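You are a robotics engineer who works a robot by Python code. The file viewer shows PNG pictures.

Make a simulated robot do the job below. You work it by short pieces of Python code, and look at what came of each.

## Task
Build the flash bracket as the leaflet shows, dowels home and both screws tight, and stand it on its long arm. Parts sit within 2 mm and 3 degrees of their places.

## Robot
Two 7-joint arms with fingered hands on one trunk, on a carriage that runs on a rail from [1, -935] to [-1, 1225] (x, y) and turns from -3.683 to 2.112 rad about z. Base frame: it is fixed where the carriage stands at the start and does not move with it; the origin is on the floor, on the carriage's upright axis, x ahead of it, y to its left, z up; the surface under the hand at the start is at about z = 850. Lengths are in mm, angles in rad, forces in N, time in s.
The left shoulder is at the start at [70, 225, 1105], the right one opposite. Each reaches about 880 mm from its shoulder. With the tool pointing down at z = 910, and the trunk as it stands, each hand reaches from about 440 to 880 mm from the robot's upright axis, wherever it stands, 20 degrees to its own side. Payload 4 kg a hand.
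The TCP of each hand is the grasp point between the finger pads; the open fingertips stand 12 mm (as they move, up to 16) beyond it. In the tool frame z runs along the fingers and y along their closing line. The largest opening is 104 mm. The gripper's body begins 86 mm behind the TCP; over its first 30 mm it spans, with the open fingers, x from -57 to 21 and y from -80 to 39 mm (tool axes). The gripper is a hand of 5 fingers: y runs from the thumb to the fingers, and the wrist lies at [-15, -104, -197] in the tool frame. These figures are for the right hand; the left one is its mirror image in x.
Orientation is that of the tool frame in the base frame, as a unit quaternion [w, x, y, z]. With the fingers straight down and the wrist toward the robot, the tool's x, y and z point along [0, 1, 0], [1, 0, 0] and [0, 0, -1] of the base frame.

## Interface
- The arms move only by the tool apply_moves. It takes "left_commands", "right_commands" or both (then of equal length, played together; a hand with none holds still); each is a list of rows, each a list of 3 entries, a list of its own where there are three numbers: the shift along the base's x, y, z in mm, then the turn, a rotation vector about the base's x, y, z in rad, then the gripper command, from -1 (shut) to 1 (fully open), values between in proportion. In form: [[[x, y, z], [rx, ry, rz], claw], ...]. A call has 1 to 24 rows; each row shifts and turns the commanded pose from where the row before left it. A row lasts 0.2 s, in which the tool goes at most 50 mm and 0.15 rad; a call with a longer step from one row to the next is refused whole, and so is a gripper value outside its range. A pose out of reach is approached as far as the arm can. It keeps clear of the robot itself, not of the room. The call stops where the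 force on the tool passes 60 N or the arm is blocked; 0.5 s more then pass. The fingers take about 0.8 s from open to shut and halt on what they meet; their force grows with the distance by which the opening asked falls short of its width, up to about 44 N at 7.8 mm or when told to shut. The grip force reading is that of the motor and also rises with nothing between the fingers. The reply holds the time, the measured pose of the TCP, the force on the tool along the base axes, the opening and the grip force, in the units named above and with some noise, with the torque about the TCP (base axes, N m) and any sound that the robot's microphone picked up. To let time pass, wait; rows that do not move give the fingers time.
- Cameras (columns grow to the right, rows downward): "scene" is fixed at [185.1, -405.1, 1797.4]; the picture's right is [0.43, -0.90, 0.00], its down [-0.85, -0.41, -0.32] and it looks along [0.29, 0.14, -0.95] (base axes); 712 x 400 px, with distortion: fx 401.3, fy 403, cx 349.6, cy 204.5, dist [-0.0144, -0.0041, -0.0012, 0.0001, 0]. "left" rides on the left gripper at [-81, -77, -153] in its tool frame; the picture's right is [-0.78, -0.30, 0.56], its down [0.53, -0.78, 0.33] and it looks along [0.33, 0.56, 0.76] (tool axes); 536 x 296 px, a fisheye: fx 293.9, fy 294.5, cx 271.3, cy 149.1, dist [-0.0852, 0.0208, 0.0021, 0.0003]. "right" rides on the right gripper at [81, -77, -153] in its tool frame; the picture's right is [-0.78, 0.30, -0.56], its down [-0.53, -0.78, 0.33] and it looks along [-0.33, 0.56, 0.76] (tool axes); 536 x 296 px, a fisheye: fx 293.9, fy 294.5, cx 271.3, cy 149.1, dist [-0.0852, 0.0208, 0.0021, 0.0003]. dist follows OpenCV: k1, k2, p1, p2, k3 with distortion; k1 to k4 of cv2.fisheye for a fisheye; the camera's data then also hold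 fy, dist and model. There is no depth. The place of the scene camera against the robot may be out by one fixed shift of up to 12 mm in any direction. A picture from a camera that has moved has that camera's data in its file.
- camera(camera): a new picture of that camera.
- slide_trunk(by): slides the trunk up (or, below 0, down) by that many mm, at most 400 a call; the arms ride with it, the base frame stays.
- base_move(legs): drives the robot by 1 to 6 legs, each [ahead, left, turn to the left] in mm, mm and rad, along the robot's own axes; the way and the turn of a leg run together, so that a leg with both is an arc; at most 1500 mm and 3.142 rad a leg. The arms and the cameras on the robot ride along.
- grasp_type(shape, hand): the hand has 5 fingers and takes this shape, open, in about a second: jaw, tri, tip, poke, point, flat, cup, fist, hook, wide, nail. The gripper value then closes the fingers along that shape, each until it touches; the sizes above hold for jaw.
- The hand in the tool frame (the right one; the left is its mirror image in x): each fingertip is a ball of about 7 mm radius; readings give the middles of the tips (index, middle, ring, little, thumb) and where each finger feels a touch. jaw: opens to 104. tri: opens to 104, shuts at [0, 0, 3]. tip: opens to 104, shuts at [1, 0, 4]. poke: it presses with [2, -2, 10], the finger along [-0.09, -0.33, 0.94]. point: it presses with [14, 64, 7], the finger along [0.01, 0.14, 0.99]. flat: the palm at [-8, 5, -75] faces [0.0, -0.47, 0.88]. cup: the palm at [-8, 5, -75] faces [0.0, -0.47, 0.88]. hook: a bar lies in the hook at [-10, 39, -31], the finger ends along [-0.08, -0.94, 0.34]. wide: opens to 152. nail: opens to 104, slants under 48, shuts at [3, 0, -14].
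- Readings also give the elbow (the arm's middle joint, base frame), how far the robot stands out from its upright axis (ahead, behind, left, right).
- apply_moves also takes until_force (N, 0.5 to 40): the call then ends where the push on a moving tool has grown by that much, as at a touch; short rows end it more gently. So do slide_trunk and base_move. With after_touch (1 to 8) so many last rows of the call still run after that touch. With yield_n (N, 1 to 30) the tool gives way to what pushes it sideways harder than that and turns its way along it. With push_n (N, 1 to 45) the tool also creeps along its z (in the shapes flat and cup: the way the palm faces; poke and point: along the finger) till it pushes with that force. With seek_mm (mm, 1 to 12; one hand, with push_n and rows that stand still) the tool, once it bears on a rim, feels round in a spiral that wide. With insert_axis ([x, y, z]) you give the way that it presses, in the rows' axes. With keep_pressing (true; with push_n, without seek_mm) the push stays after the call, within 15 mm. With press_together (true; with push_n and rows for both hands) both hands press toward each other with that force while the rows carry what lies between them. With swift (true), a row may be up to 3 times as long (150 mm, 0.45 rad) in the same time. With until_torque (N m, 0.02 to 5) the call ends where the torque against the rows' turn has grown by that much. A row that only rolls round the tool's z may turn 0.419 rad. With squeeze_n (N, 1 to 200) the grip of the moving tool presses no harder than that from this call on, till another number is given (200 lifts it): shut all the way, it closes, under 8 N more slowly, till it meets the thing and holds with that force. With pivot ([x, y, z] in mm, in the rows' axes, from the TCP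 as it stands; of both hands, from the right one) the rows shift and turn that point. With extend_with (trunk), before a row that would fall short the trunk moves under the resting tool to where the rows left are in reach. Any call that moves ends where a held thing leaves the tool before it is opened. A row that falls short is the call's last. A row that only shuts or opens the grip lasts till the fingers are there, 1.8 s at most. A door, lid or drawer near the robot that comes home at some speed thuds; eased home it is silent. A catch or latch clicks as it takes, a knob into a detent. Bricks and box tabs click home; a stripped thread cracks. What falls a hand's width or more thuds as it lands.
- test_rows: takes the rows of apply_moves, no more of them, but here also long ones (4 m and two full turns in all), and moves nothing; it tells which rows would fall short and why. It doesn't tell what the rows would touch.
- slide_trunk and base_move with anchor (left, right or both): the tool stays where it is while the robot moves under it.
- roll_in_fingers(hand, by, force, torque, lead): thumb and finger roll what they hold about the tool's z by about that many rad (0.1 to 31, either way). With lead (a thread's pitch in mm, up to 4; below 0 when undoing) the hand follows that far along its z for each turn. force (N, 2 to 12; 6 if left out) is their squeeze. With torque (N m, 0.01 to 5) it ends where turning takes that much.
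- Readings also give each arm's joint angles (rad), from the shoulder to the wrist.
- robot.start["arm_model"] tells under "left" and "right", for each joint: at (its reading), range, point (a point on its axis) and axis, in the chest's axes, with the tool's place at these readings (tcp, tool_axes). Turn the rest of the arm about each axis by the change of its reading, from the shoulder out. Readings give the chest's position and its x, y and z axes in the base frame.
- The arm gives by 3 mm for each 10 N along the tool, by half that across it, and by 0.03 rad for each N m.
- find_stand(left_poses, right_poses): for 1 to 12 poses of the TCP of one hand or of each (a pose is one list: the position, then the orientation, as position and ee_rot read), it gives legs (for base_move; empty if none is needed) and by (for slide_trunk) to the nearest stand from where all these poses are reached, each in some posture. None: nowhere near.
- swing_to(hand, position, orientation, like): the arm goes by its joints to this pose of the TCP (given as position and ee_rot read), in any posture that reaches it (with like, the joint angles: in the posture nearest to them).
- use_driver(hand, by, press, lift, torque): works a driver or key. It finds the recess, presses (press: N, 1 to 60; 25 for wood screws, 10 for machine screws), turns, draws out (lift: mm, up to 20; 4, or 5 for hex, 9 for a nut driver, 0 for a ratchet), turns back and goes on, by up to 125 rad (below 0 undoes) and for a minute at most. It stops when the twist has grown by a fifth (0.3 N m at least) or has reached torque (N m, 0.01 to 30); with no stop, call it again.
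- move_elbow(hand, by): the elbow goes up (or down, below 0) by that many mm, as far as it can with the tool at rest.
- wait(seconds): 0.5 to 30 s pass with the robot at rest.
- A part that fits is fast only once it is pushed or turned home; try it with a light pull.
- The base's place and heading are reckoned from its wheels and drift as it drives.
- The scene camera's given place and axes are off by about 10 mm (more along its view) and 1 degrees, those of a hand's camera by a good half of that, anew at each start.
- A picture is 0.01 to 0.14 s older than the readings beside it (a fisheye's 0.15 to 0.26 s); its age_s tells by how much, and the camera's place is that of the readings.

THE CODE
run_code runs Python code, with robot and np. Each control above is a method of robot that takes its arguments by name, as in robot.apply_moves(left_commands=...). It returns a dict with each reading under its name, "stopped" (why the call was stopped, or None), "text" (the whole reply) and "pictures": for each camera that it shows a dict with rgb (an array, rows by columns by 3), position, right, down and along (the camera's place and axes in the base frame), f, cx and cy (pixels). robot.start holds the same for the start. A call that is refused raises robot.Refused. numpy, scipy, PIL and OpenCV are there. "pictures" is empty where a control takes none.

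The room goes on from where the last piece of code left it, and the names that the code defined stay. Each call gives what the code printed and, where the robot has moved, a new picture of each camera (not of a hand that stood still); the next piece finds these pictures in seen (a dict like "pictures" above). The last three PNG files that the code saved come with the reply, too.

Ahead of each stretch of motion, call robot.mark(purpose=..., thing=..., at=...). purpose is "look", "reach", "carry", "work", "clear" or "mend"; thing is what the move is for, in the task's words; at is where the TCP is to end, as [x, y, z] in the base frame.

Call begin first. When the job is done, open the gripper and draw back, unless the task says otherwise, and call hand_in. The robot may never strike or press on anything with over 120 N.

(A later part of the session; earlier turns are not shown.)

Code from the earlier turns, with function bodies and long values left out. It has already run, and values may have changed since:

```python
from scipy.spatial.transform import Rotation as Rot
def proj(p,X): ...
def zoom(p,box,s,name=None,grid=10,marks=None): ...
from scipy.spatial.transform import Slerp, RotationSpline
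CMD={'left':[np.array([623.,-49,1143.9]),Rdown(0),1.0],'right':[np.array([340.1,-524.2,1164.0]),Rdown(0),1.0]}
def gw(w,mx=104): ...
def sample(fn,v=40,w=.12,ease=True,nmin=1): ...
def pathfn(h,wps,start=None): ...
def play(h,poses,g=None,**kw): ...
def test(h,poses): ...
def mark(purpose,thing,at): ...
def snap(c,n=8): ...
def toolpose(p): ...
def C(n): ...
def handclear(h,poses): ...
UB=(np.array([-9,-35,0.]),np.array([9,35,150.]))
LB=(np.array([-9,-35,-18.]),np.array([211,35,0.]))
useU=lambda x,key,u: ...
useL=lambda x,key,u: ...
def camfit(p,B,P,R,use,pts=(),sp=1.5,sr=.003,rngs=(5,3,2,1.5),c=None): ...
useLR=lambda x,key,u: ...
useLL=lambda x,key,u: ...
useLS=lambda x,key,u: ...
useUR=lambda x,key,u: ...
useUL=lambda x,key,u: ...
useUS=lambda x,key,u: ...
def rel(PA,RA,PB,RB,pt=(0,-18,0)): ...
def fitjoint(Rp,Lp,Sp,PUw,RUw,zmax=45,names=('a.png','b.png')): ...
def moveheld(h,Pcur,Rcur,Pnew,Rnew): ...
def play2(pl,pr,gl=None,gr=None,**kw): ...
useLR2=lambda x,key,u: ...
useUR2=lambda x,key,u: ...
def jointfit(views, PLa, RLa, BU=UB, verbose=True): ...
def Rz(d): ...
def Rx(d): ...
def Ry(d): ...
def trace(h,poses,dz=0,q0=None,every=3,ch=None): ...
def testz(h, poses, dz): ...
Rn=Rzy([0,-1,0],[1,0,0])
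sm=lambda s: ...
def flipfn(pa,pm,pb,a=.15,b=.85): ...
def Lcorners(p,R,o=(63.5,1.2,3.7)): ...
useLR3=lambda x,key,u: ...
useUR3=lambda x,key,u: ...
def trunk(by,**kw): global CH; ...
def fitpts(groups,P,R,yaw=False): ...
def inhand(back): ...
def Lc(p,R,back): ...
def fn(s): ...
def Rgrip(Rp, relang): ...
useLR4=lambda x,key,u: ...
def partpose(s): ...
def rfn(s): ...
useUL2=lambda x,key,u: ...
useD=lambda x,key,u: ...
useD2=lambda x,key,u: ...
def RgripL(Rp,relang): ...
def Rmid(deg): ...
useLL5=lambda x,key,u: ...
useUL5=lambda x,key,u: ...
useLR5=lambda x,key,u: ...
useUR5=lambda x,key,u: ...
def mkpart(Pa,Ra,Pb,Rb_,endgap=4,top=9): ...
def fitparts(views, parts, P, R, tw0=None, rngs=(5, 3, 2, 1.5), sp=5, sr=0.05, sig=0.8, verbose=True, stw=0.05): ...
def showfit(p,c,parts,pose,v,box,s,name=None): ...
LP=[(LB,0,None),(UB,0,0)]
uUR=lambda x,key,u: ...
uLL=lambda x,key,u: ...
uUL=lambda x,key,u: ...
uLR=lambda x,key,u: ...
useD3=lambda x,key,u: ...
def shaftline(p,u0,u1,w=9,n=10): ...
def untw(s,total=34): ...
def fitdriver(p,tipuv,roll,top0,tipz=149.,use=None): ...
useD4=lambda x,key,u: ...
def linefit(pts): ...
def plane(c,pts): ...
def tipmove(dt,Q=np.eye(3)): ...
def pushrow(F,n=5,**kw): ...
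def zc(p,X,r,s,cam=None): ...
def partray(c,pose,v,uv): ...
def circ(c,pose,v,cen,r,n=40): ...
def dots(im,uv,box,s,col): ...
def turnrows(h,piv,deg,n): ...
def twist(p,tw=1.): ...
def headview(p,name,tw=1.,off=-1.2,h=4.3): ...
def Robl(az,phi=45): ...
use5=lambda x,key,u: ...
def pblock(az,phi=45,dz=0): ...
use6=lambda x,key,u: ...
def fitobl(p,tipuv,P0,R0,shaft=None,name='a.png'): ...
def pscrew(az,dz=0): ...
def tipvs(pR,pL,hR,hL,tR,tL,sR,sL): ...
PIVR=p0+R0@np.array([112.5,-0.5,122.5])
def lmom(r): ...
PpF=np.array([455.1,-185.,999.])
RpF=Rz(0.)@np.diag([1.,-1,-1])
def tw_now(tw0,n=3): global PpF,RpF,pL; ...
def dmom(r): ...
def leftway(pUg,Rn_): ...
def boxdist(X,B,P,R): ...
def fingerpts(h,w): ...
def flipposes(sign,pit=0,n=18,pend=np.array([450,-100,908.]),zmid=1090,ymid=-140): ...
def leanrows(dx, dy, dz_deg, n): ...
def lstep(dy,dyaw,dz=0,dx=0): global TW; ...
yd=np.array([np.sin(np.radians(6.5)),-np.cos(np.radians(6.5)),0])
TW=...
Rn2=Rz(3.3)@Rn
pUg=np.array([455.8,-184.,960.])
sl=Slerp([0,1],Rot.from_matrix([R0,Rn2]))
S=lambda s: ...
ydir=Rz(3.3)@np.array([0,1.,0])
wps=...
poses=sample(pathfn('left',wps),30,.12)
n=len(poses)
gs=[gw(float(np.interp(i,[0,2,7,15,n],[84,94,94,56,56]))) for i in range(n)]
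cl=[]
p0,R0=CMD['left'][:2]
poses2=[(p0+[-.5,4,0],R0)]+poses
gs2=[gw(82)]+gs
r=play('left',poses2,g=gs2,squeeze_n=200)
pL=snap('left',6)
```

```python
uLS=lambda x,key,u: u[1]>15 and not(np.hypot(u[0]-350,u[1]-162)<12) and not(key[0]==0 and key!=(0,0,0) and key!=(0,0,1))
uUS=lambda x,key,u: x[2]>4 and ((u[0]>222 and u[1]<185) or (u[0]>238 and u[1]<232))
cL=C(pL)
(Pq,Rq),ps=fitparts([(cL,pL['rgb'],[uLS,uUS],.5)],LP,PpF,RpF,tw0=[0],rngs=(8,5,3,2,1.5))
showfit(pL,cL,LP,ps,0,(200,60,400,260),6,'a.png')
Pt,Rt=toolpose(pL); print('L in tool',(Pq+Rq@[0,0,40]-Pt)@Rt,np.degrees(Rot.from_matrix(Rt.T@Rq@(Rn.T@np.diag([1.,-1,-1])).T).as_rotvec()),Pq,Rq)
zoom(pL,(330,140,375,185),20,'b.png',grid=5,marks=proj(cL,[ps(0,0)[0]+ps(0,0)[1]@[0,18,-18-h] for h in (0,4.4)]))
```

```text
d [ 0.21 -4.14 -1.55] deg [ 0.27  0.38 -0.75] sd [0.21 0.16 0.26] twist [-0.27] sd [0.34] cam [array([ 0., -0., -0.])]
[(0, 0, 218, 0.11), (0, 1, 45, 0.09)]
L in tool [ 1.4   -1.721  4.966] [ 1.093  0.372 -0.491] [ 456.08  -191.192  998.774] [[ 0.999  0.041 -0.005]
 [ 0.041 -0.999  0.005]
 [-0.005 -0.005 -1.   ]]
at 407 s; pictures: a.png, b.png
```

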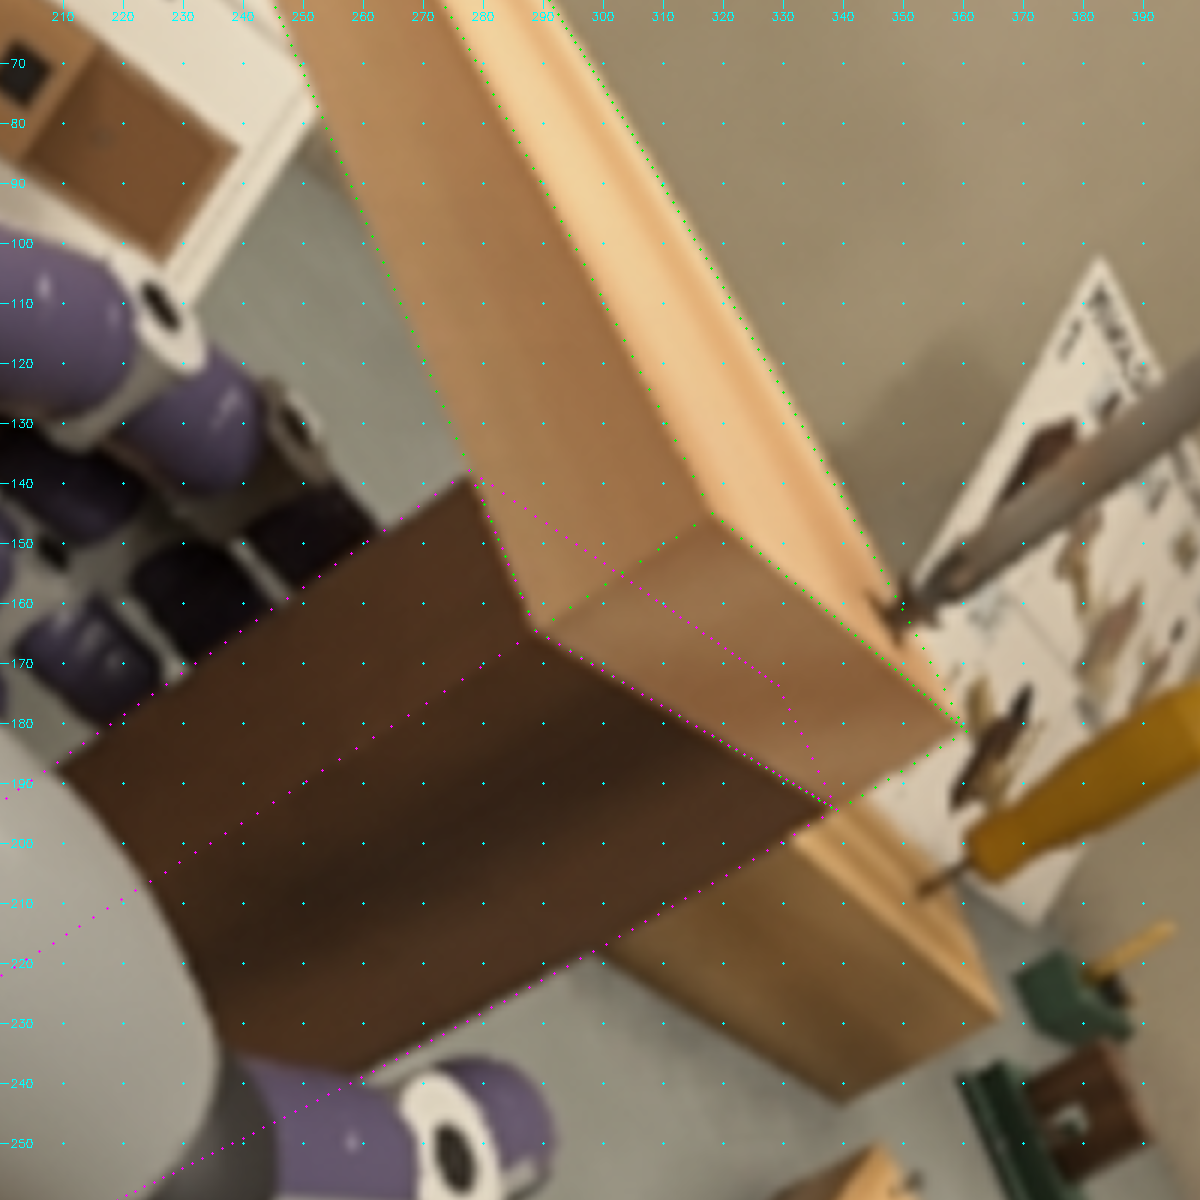

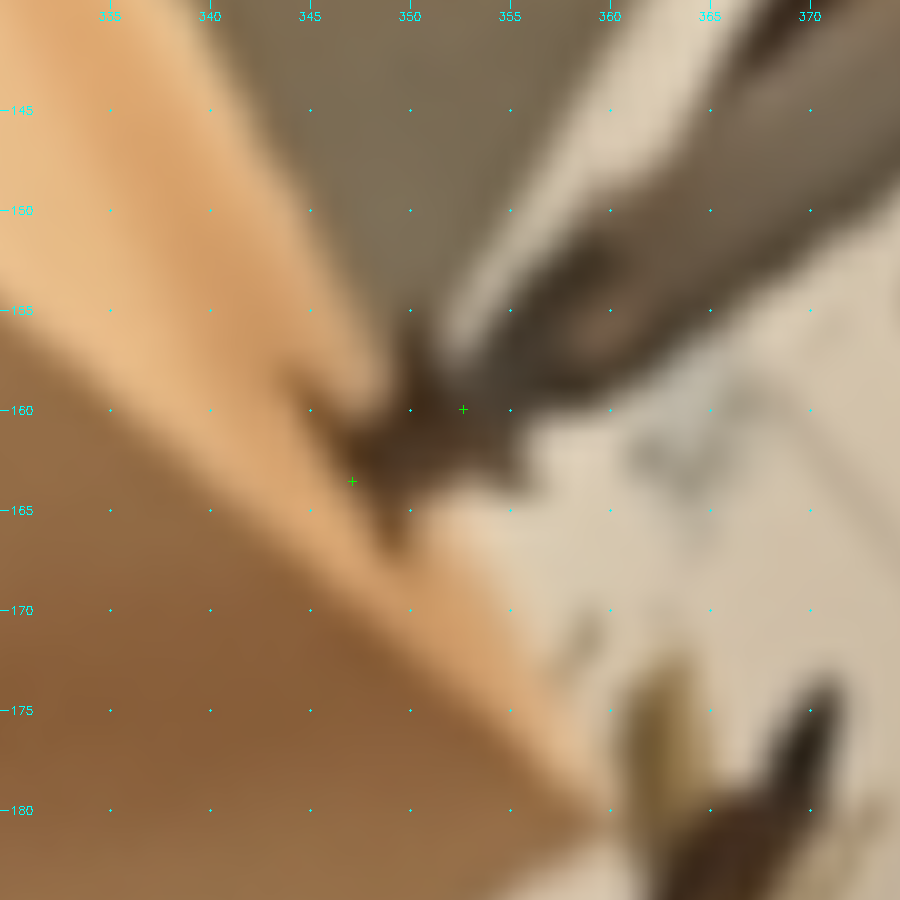

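```python
p0,R0=CMD['left'][:2]; p1=p0+R0@np.array([0,-1.7,1.5])
mark('reach','upright',p1)
r=play('left',[(p1,R0)]*2,g=[gw(40),gw(28)])
r=play('left',[(p1,R0)]*1,g=-1,squeeze_n=6)
r=play('left',[(p1,R0)]*2,g=-1,squeeze_n=20)
r=play('left',[(p1,R0)]*3,g=-1,squeeze_n=200); print('right',r['right_force'],r['right_ft_torque'])
def sideview(name='b.png',n=4,h=4.4):
    global PpF,RpF,pL
    pL=snap('left',n); cL=C(pL)
    (PpF,RpF),ps=fitparts([(cL,pL['rgb'],[uLS,uUS],.5)],LP,PpF,RpF,tw0=[0],rngs=(8,5,3,2,1.5))
    print(PpF,'yaw',np.degrees(np.arctan2(RpF[1,0],RpF[0,0])).round(2),'Z',RpF[:,2])
    m=proj(cL,[ps(0,0)[0]+ps(0,0)[1]@[0,18,-18-k] for k in (0,h)]); u=m[0].round()
    zoom(pL,(u[0]-20,u[1]-25,u[0]+25,u[1]+20),20,name,grid=5,marks=m); return ps
PpF,RpF=Pq,Rq
ps=sideview(); zoom(pL,(0,0,536,296),2,'a.png',grid=50)
```

```text
t 408.1 stopped: None ["left joints allow a turn about the tool's z of: [2.967, -3.316]"]
  left [ 456.2 -185.4  959.3] d [ 2.   0.2 -0.7] drot [-0.05 -0.29  0.08] F [-0.6, 0.1, 0.1] T [-0.01, 0.04, -0.01] w 28.4 gf 0.2
    q [0.143, 0.522, -0.827, 1.869, 2.346, -0.009, -0.323] elb [126.4, 239.3, 962.0] {'left_fingertips': [[-6.1, 21.6, 3.3], [10.6, 21.1, 4.6], [26.5, 21.2, -1.4], [42.2, 23.7, -11.4], [0.2, -24.0, 2.6]]}
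t 409.5 stopped: None ["left joints allow a turn about the tool's z of: [2.967, -3.316]"]
  left [ 456.5 -185.1  959.4] d [ 2.3  0.5 -0.6] drot [ 0.19 -0.51  0.08] F [1.9, -0.4, -0.4] T [0.03, -0.11, -0.01] w 11.8 gf 6.0
    q [0.141, 0.52, -0.826, 1.869, 2.344, -0.01, -0.326] elb [126.4, 239.3, 962.0] {'left_mean force': [0.94, 0.11, -0.17], 'left_fingertips': [[-6.6, 13.3, 3.8], [10.9, 13.4, 4.8], [28.4, 13.5, 0.8], [41.9, 12.0, -12.1], [0.4, -15.8, 2.8]], 'left_touch': [[-6.1, 7.3, 4.0], [11.0, 7.6, 4.0], [27.8, 7.8, 1.0], [42.1, 8.1, -11.8], [-0.6, -10.2, 2.5]]}
t 410.3 stopped: None ["left joints allow a turn about the tool's z of: [2.967, -3.316]"]
  left [ 456.4 -185.4  959.5] d [ 2.2  0.2 -0.5] drot [ 0.01 -0.46  0.14] F [1.9, 0.9, -0.6] T [0.03, -0.16, -0.02] w 10.0 gf 19.9
    q [0.14, 0.518, -0.822, 1.869, 2.342, -0.014, -0.326] elb [124.7, 239.3, 962.0] {'left_mean force': [1.82, 0.15, -0.17], 'left_fingertips': [[-6.2, 12.4, 4.4], [10.9, 13.4, 4.8], [28.4, 13.5, 0.8], [41.9, 12.0, -12.1], [0.3, -14.3, 3.8]], 'left_touch': [[-5.8, 8.0, 4.4], [10.7, 9.0, 4.6], [27.6, 8.7, 1.2], [42.4, 8.0, -12.3], [-0.2, -9.7, 2.3]]}
t 411.1 stopped: None ["left joints allow a turn about the tool's z of: [2.967, -3.316]"]
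  left [ 456.4 -185.4  959.6] d [ 2.2  0.2 -0.4] drot [-0.04 -0.63  0.2 ] F [1.6, 0.0, -0.4] T [-0.01, -0.26, 0.0] w 5.9 gf 44.3
    q [0.136, 0.515, -0.817, 1.868, 2.34, -0.017, -0.33] elb [123.1, 240.0, 958.2] {'left_mean force': [1.73, 0.39, -0.17], 'left_fingertips': [[-6.2, 12.4, 4.4], [11.7, 12.0, 4.3], [28.1, 11.5, -0.5], [42.2, 12.5, -11.9], [-0.2, -13.3, 2.4]], 'left_touch': [[-6.1, 7.8, 4.3], [11.7, 7.9, 4.4], [28.1, 7.7, -0.3], [41.6, 8.2, -12.8], [0.7, -9.1, 3.2]]}
right [1.9, 0.1, 27.8] [0.21, -0.11, 0.0]
d [-0.51  1.35  1.76] deg [ 0.04  0.   -0.08] sd [0.22 0.17 0.29] twist [-0.24] sd [0.38] cam [array([-0.,  0.,  0.])]
[(0, 0, 211, 0.09), (0, 1, 44, 0.16)]
[ 455.566 -189.839 1000.535] yaw 2.27 Z [-0.005  0.005 -1.   ]
at 411 s; pictures: scene, left, b.png, a.png
```

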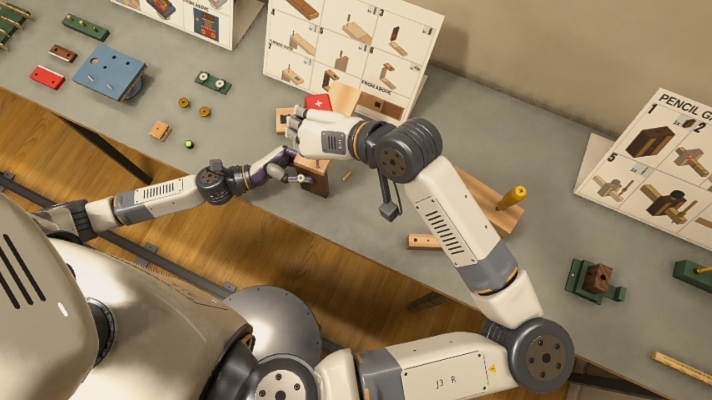

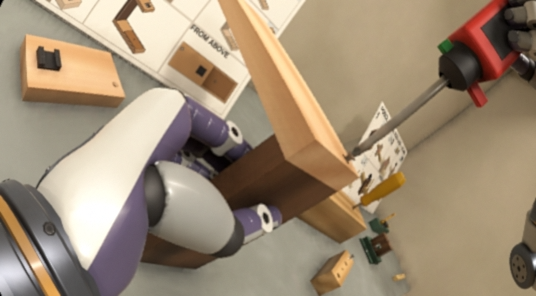

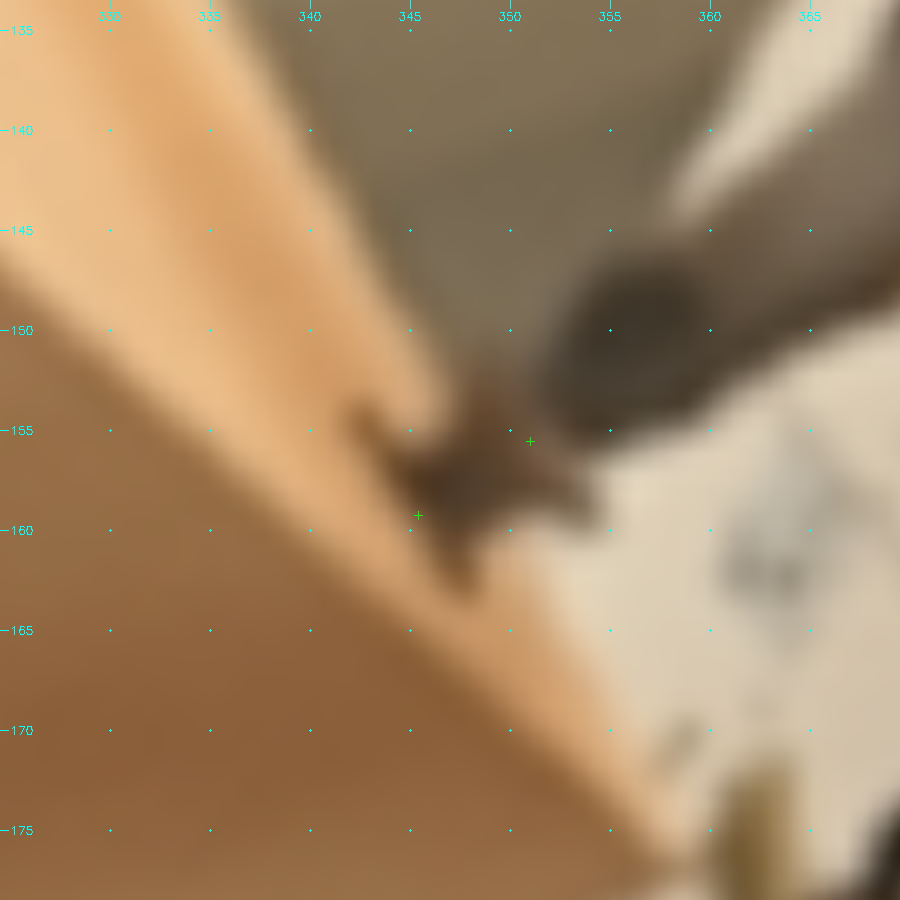

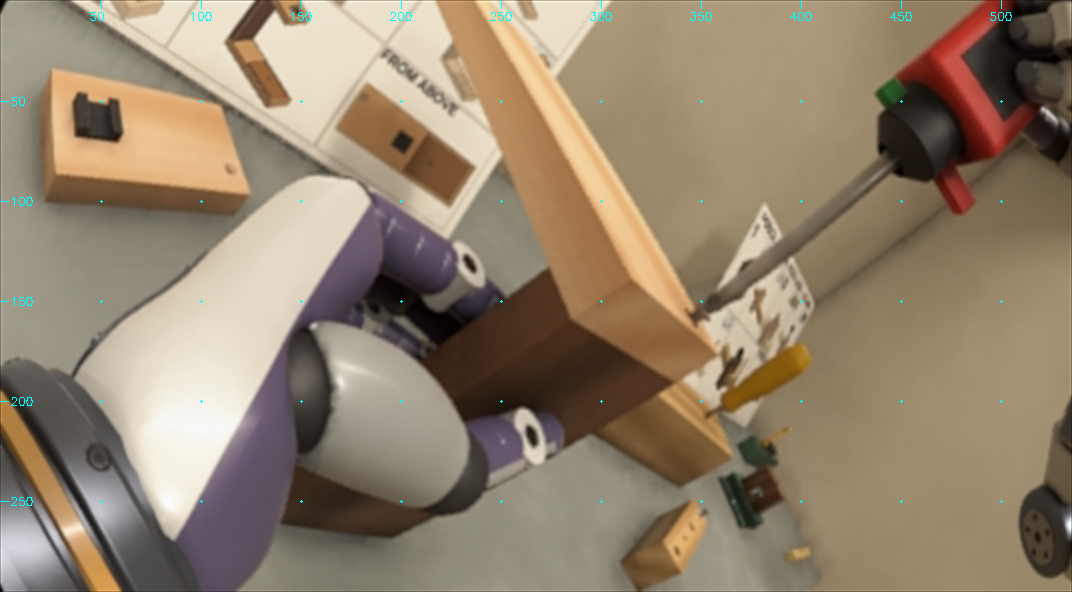

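```python
p0,R0=CMD['left'][:2]; mark('work','upright',p0-[0,0,2.2])
r=play('left',[(p0+[0.3,0,-2.2],R0)]*2)
ps=leanrows(-4.2,1.5,0,6); mark('work','first screw',ps[-1][0])
r=play('right',ps+[ps[-1]]*4,push_n=2,keep_pressing=True,insert_axis=[0,0,-1]); print('left',r['left_force'],r['left_ft_torque'])
ps=sideview(); pR=snap('right',2); zoom(pR,(60,90,400,296),3,'a.png')
```

```text
t 411.6 stopped: None ["left joints allow a turn about the tool's z of: [2.967, -3.316]"]
  left [ 456.3 -185.4  959.3] d [1.8 0.2 1.5] drot [-0.09 -0.81  0.03] F [2.9, 0.9, 2.8] T [-0.07, -0.24, 0.01] w 5.9 gf 44.3
    q [0.131, 0.51, -0.81, 1.864, 2.337, -0.024, -0.332] elb [124.6, 238.9, 959.2] {'left_fingertips': [[-6.2, 12.4, 4.4], [11.7, 12.0, 4.3], [28.1, 11.5, -0.5], [42.2, 12.5, -11.9], [-0.2, -13.3, 2.4]], 'left_touch': [[-6.1, 8.5, 4.0], [12.6, 7.8, 4.0], [28.0, 8.1, 0.3], [41.8, 8.1, -13.4], [-0.5, -10.2, 2.9]]}
t 413.8 stopped: None ["right joints allow a turn about the tool's z of: [1.047, -3.316]"]
  right [ 450.3 -209.1 1174.9] d [-1.3 -0.9 -7.7] drot [-0.22 -0.08 -0.41] F [1.5, -0.7, 1.0] T [-0.16, -0.23, -0.02] w 24.4 gf 44.0
    q [1.332, 0.988, -1.061, 2.187, 1.885, -0.951, -1.278] elb [267.2, -641.2, 1221.6] {'right_mean force': [1.53, -1.01, -1.97], 'right_still pressing with': 2, 'right_fingertips': [[3.7, 21.0, 2.8], [-12.0, 22.3, 3.7], [-27.6, 22.4, 0.5], [-43.3, 21.8, -11.6], [-10.9, -28.9, 1.0]], 'right_touch': [[3.2, 17.2, 3.8], [-11.2, 16.5, 3.9], [-27.9, 18.9, 0.3], [-43.5, 17.9, -11.9], [-10.8, -25.5, 1.7]]}
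left [2.9, 0.4, 5.2] [-0.11, -0.28, -0.02]
d [2.33 2.   1.09] deg [-0.05  1.22 -0.05] sd [0.22 0.16 0.28] twist [-0.47] sd [0.37] cam [array([0., 0., 0.])]
[(0, 0, 205, 0.07), (0, 1, 36, 0.16)]
[ 457.892 -187.836 1001.628] yaw 2.23 Z [-0.026  0.005 -1.   ]
at 414 s; pictures: scene, right, b.png, a.png
```

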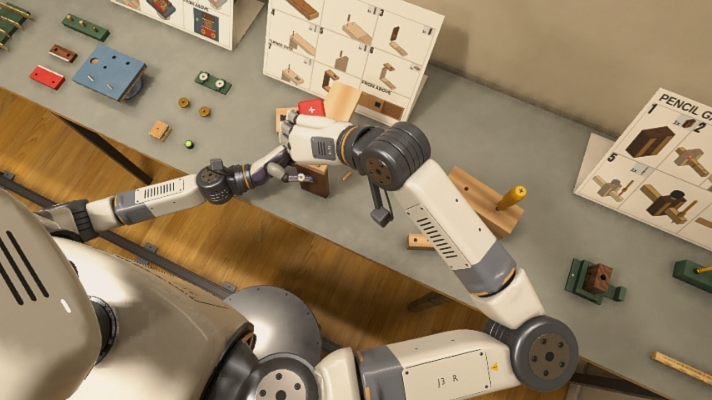

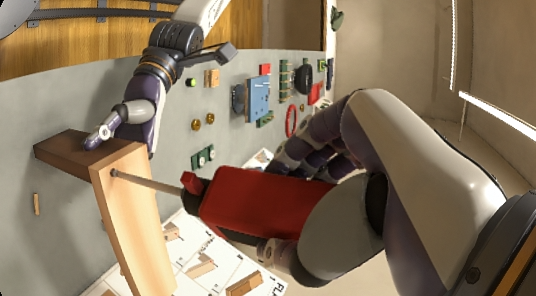

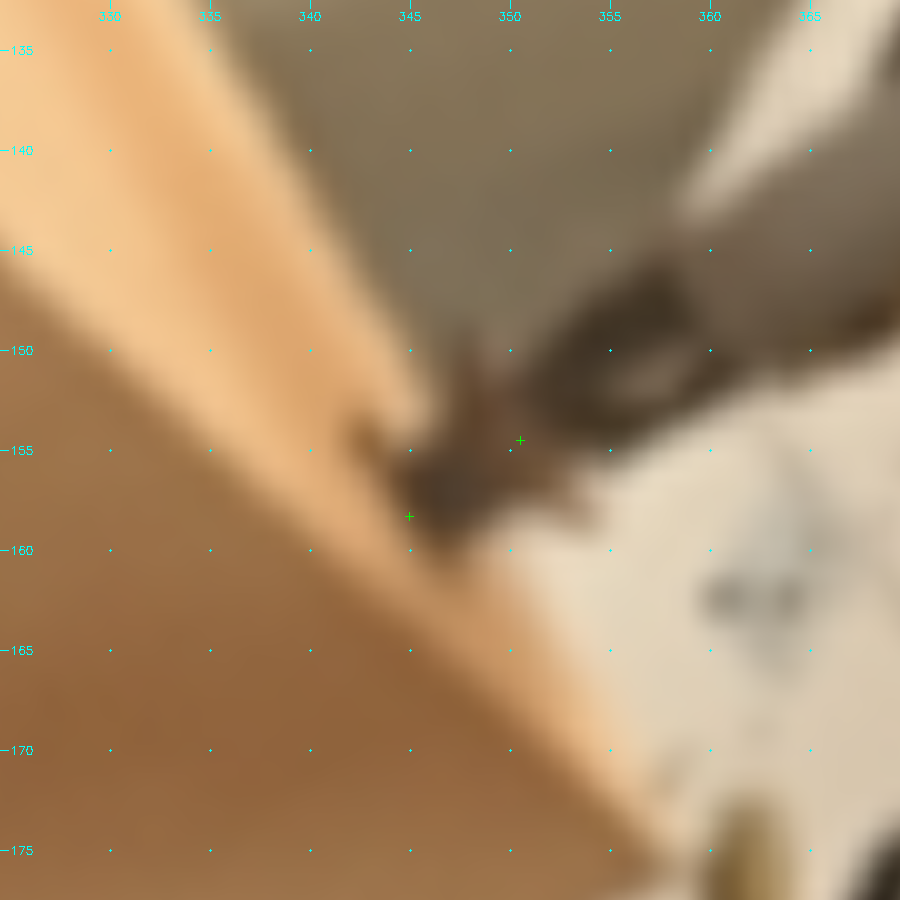

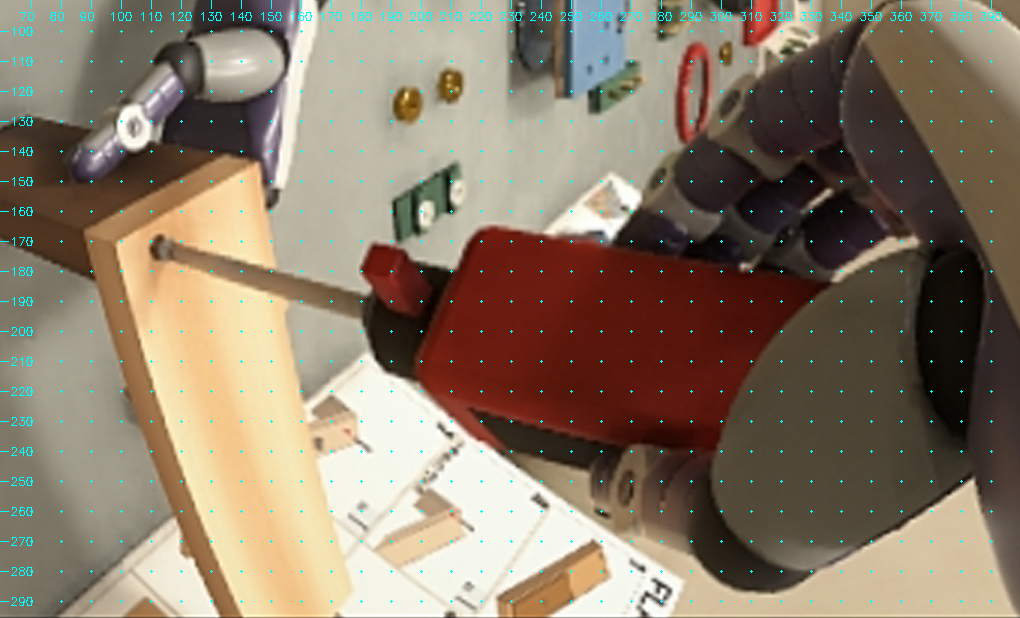

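```python
mark('work','first screw',CMD['right'][0]-[0,0,12])
r=pushrow(12,4,keep_pressing=True,insert_axis=[0,0,-1])
r=pushrow(21,7,keep_pressing=True,insert_axis=[0,0,-1])
ps=sideview(n=2); pR=snap('right',1); zoom(pR,(60,90,400,296),3,'a.png')
```

```text
t 415.2 stopped: None ["right joints allow a turn about the tool's z of: [1.047, -3.316]"]
  right [ 447.  -209.4 1173.7] d [-4.6 -1.2 -8.9] drot [ 0.41 -0.32 -0.18] F [0.1, 0.7, 7.6] T [0.06, -0.14, 0.17] w 24.8 gf 44.1
    q [1.319, 0.993, -1.058, 2.19, 1.89, -0.942, -1.295] elb [268.5, -640.5, 1216.7] {'right_mean force': [0.62, 0.06, 5.43], 'right_still pressing with': 12, 'right_fingertips': [[2.5, 19.9, 3.1], [-12.0, 22.3, 3.7], [-28.6, 22.9, 0.6], [-42.3, 22.7, -12.5], [-12.5, -28.7, 1.2]], 'right_touch': [[3.3, 15.6, 3.5], [-12.4, 17.1, 3.7], [-27.9, 17.7, 0.1], [-43.4, 19.4, -12.0], [-12.8, -25.5, 1.0]]}
  left F [3.2, 0.1, 6.3] T [0.01, -0.28, -0.02]
t 417.1 stopped: None ["right joints allow a turn about the tool's z of: [0.698, -3.316]"]
  right [ 446.  -207.7 1172.8] d [-5.6  0.5 -9.8] drot [ 0.92 -0.48  0.26] F [-1.1, 1.5, 15.1] T [0.18, -0.12, 0.41] w 25.4 gf 44.5
    q [1.306, 0.997, -1.056, 2.194, 1.894, -0.932, -1.311] elb [265.0, -639.9, 1219.6] {'right_mean force': [-0.58, 1.06, 15.13], 'right_still pressing with': 21, 'right_fingertips': [[1.6, 18.7, 3.2], [-12.5, 20.6, 2.6], [-28.6, 22.9, 0.6], [-43.6, 24.2, -12.0], [-14.3, -29.0, 0.7]], 'right_touch': [[0.9, 16.0, 3.2], [-11.8, 17.3, 3.5], [-27.9, 18.9, -0.1], [-44.7, 19.7, -12.2], [-15.4, -25.1, -0.2]]}
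  left F [3.3, -0.1, 5.6] T [-0.05, -0.32, -0.17]
d [-1.03 -0.99 -1.23] deg [ 0.07 -0.61 -0.78] sd [0.21 0.16 0.28] twist [-0.22] sd [0.37] cam [array([-0., -0., -0.])]
[(0, 0, 215, 0.09), (0, 1, 36, 0.14)]
[ 456.859 -188.822 1000.394] yaw 1.45 Z [-0.015  0.006 -1.   ]
at 417 s; pictures: scene, right, b.png, a.png
```

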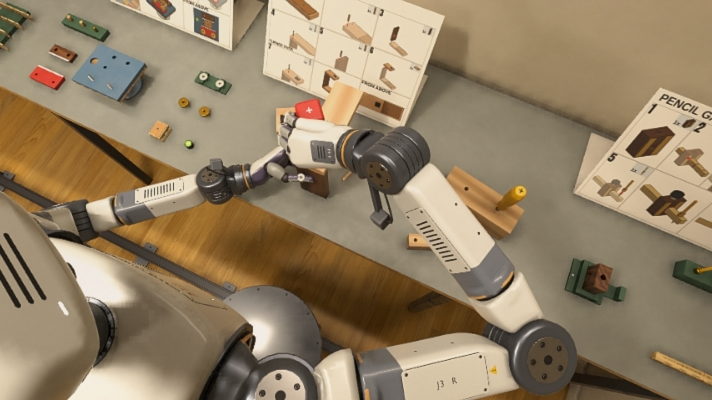

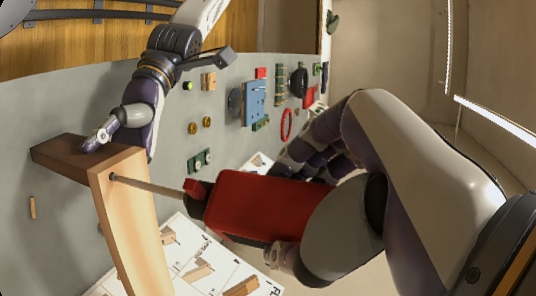

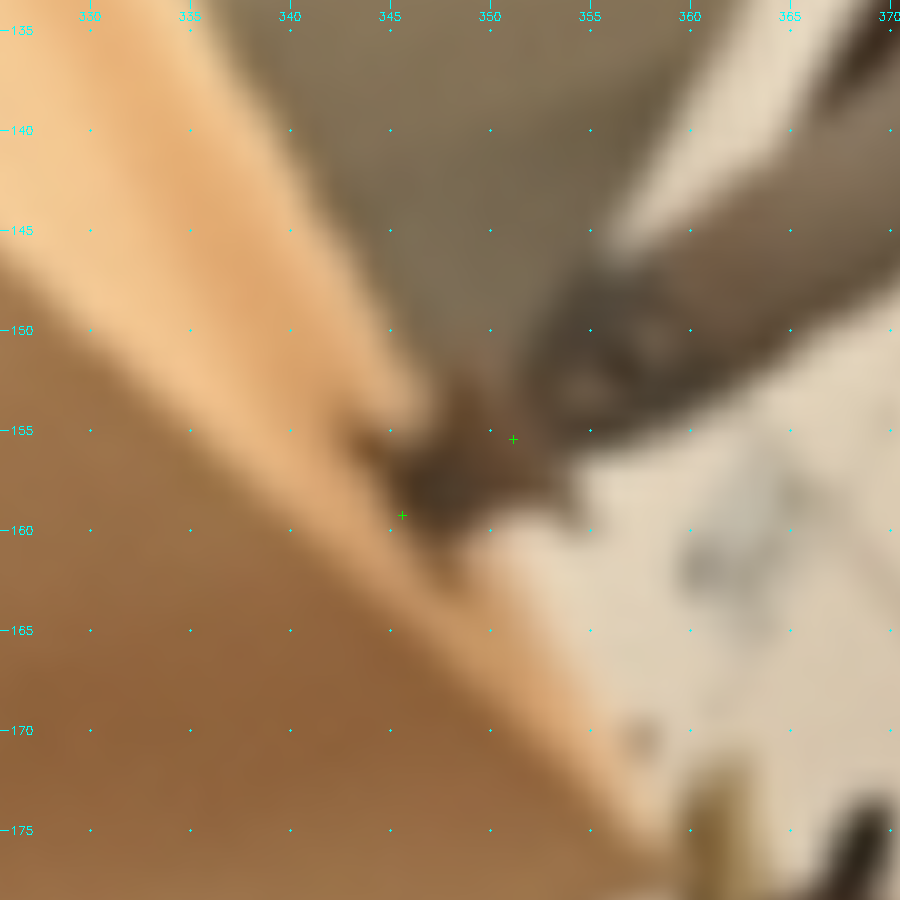

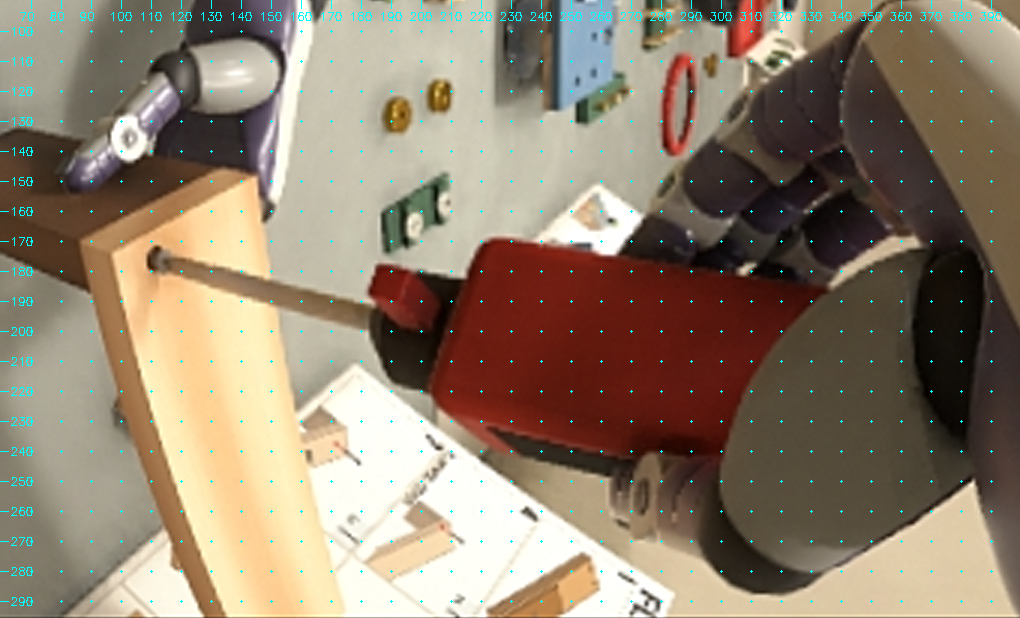

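```python
r=pushrow(28,5,keep_pressing=True,insert_axis=[0,0,-1])
ps=sideview(n=2,name='c.png')
r=pushrow(38,7,keep_pressing=True,insert_axis=[0,0,-1])
ps=sideview(n=3); pR=snap('right',1); zoom(pR,(60,90,400,296),3,'a.png')
```

```text
t 418.4 stopped: None ["right joints allow a turn about the tool's z of: [0.698, -3.316]"]
  right [ 445.2 -206.4 1170.5] d [ -6.4   1.8 -12.1] drot [ 1.58 -0.59  0.64] F [-2.6, 2.7, 23.6] T [0.41, 0.03, 0.56] w 24.3 gf 43.7
    q [1.292, 1.0, -1.052, 2.194, 1.901, -0.92, -1.325] elb [266.1, -643.2, 1212.5] {'right_mean force': [-1.68, 2.66, 21.8], 'right_still pressing with': 28, 'right_fingertips': [[12.0, 15.6, 2.4], [-11.0, 19.4, 2.8], [-25.7, 23.0, 0.0], [-41.8, 23.5, -12.3], [-17.3, -30.4, 0.5]], 'right_touch': [[11.5, 11.7, 3.0], [-12.1, 16.3, 4.7], [-28.3, 18.9, 0.3], [-42.6, 20.0, -12.0], [-15.5, -25.7, -0.9]]}
  left F [6.7, -0.2, 4.0] T [-0.09, -0.33, -0.16]
d [ 2.    0.53 -0.68] deg [-0.02  0.19 -1.87] sd [0.21 0.16 0.26] twist [-0.31] sd [0.4] cam [array([ 0.,  0., -0.])]
[(0, 0, 231, 0.09), (0, 1, 37, 0.14)]
[ 458.856 -188.295  999.714] yaw -0.42 Z [-0.018  0.006 -1.   ]
t 422.2 stopped: None ["right joints allow a turn about the tool's z of: [0.698, -3.316]", 'heard: click']
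  right [ 442.8 -206.2 1163.2] d [ -8.8   2.  -19.4] drot [ 2.06 -0.71  0.8 ] F [-3.8, 3.3, 34.1] T [0.53, 0.04, 0.73] w 24.5 gf 43.8
    q [1.271, 1.005, -1.054, 2.199, 1.897, -0.906, -1.346] elb [260.9, -644.2, 1210.3] {'right_mean force': [-3.29, 3.17, 30.59], 'right_still pressing with': 38, 'right_fingertips': [[11.7, 14.6, 2.0], [-10.9, 21.2, 2.6], [-27.0, 23.9, -0.3], [-43.5, 25.6, -13.2], [-18.3, -29.7, 1.0]], 'right_touch': [[10.5, 11.8, 2.7], [-13.8, 17.6, 5.0], [-27.9, 18.5, 0.5], [-42.5, 21.3, -12.1], [-16.5, -26.2, -0.6]]}
  left F [8.9, -2.3, 3.2] T [-0.13, -0.38, -0.31]
d [ 0.14  0.4  -0.26] deg [-0.02 -0.49 -3.35] sd [0.2  0.16 0.26] twist [-0.12] sd [0.39] cam [array([ 0.,  0., -0.])]
[(0, 0, 241, 0.09), (0, 1, 33, 0.14)]
[ 458.998 -187.892  999.457] yaw -3.77 Z [-0.01   0.007 -1.   ]
at 422 s; pictures: scene, right, c.png, b.png, a.png
```

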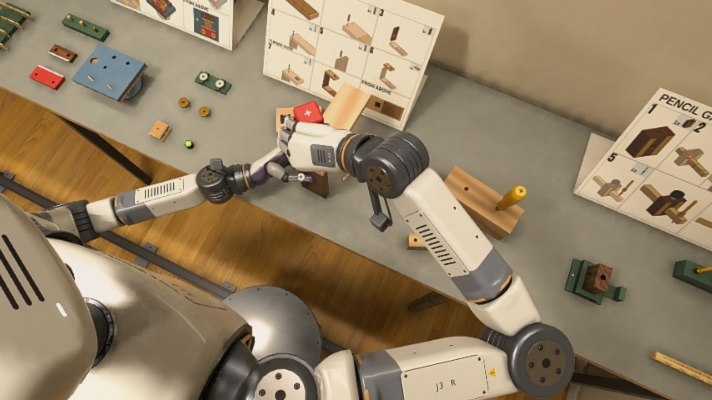

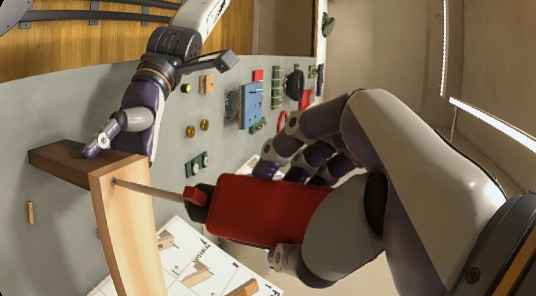

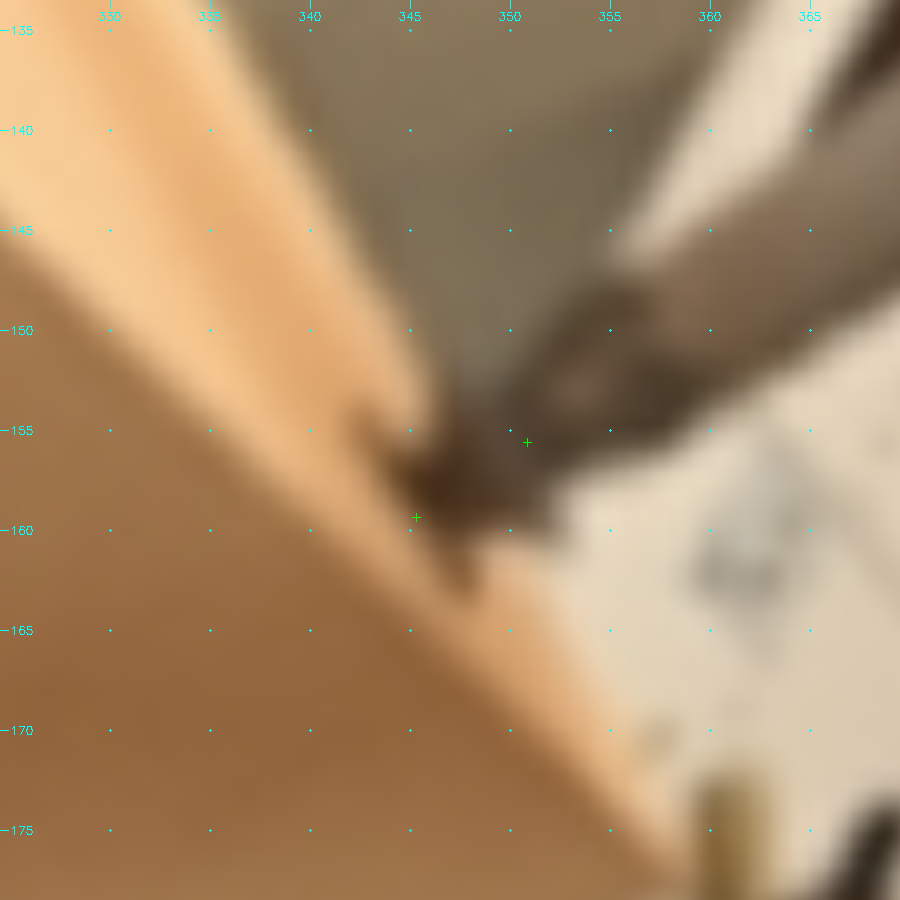

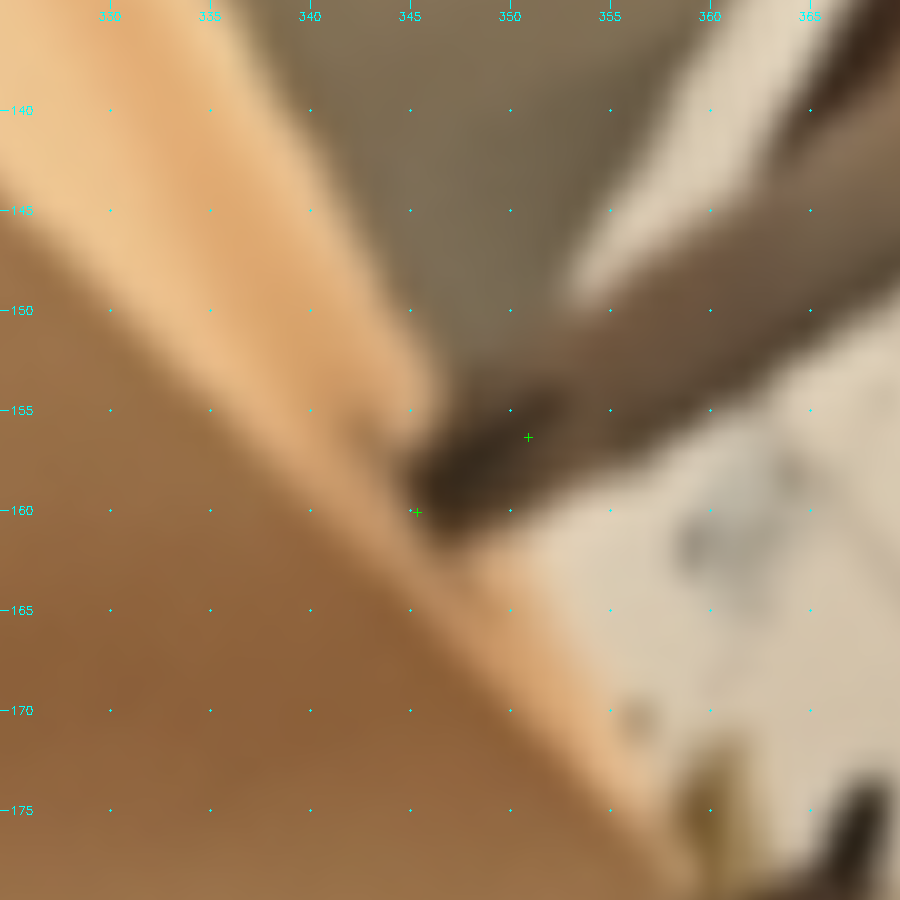

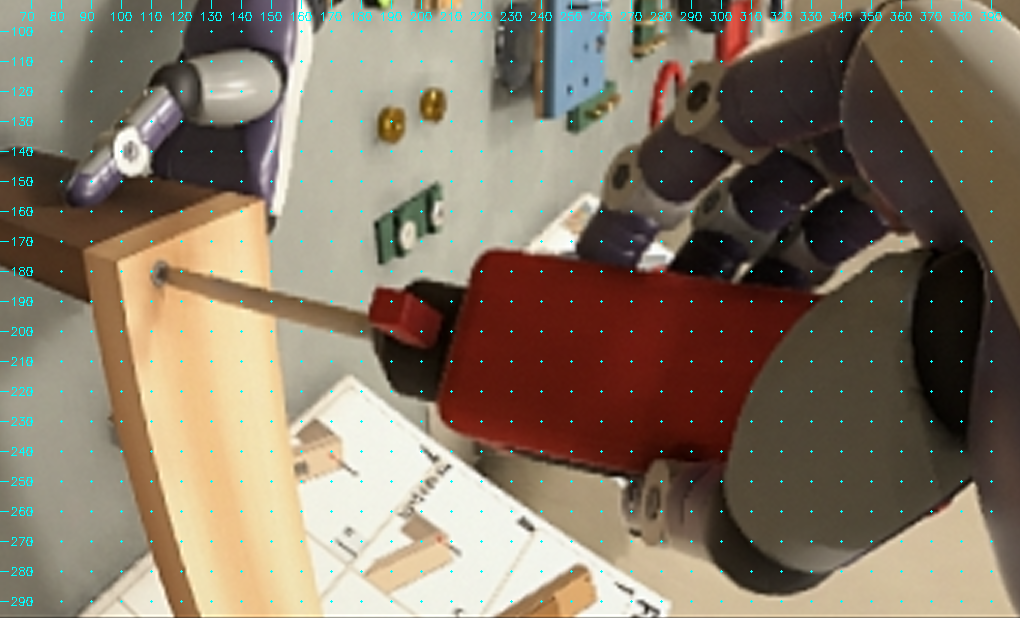

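```python
PIVR2=PIVR+[1,-1,0]
ps=turnrows('right',PIVR2,19,4); mark('clear','first screw',ps[-1][0]+[0,0,20])
r=play('right',ps); print('left',r['left_force'],r['left_ft_torque'])
p0,R0=CMD['right'][:2]
ps=[(p0+[0,0,z],R0) for z in (3,7,11,15,19,24,31,39,44)]
r=play('right',ps+[ps[-1]],squeeze_n=22); print('left',r['left_force'],r['left_ft_torque'])
ps=sideview(n=6); pR=snap('right',6); zoom(pR,(60,90,400,296),4,'a.png'); zoom(pR,(80,145,150,200),14,'c.png',grid=5)
```

```text
t 423.5 stopped: None ["right joints allow a turn about the tool's z of: [1.047, -2.269]"]
  right [ 446.3 -208.7 1164.5] d [ -6.7   0.2 -18.1] drot [ 1.76 -0.7  -0.9 ] F [-2.9, 1.7, 33.2] T [0.29, -0.11, -0.26] w 23.9 gf 44.2
    q [1.229, 0.916, -0.99, 2.012, 2.154, -1.148, -1.744] elb [280.6, -624.2, 1197.2] {'right_fingertips': [[10.5, 16.1, 3.6], [-11.6, 21.2, 3.0], [-28.2, 22.3, 0.3], [-43.5, 25.6, -13.2], [-18.3, -29.7, 1.0]], 'right_touch': [[11.1, 12.4, 2.7], [-11.9, 16.5, 3.2], [-29.2, 19.1, -0.6], [-43.0, 20.8, -11.6], [-16.9, -26.0, -0.2]]}
left [7.5, -1.5, 3.4] [-0.08, -0.21, 0.12]
t 426.5 stopped: None ["right joints allow a turn about the tool's z of: [1.047, -2.269]"]
  right [ 450.3 -210.1 1190.1] d [ -2.7  -1.2 -36.5] drot [-0.05  0.37 -0.42] F [-0.2, 0.2, -2.4] T [-0.04, 0.02, 0.02] w 28.8 gf 22.1
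    q [1.33, 0.887, -0.998, 1.969, 2.194, -1.215, -1.684] elb [293.6, -619.7, 1213.0] {'right_fingertips': [[7.2, 20.7, 4.0], [-11.1, 23.1, 3.9], [-26.8, 23.9, 0.1], [-42.0, 24.0, -12.3], [-15.5, -29.6, 1.7]], 'right_touch': [[7.0, 17.0, 4.0], [-11.2, 18.1, 5.2], [-26.4, 19.0, 1.7], [-42.8, 20.4, -11.5], [-13.2, -23.3, 0.6]]}
left [3.3, 0.5, 5.6] [-0.04, -0.12, 0.04]
d [ 0.54 -1.18  1.3 ] deg [-0.11  2.15  6.68] sd [0.23 0.16 0.32] twist [-0.69] sd [0.43] cam [array([ 0., -0.,  0.])]
[(0, 0, 197, 0.07), (0, 1, 41, 0.16)]
[ 459.54  -189.068 1000.758] yaw 2.91 Z [-0.048  0.002 -0.999]
at 427 s; pictures: scene, right, b.png, a.png, c.png
```

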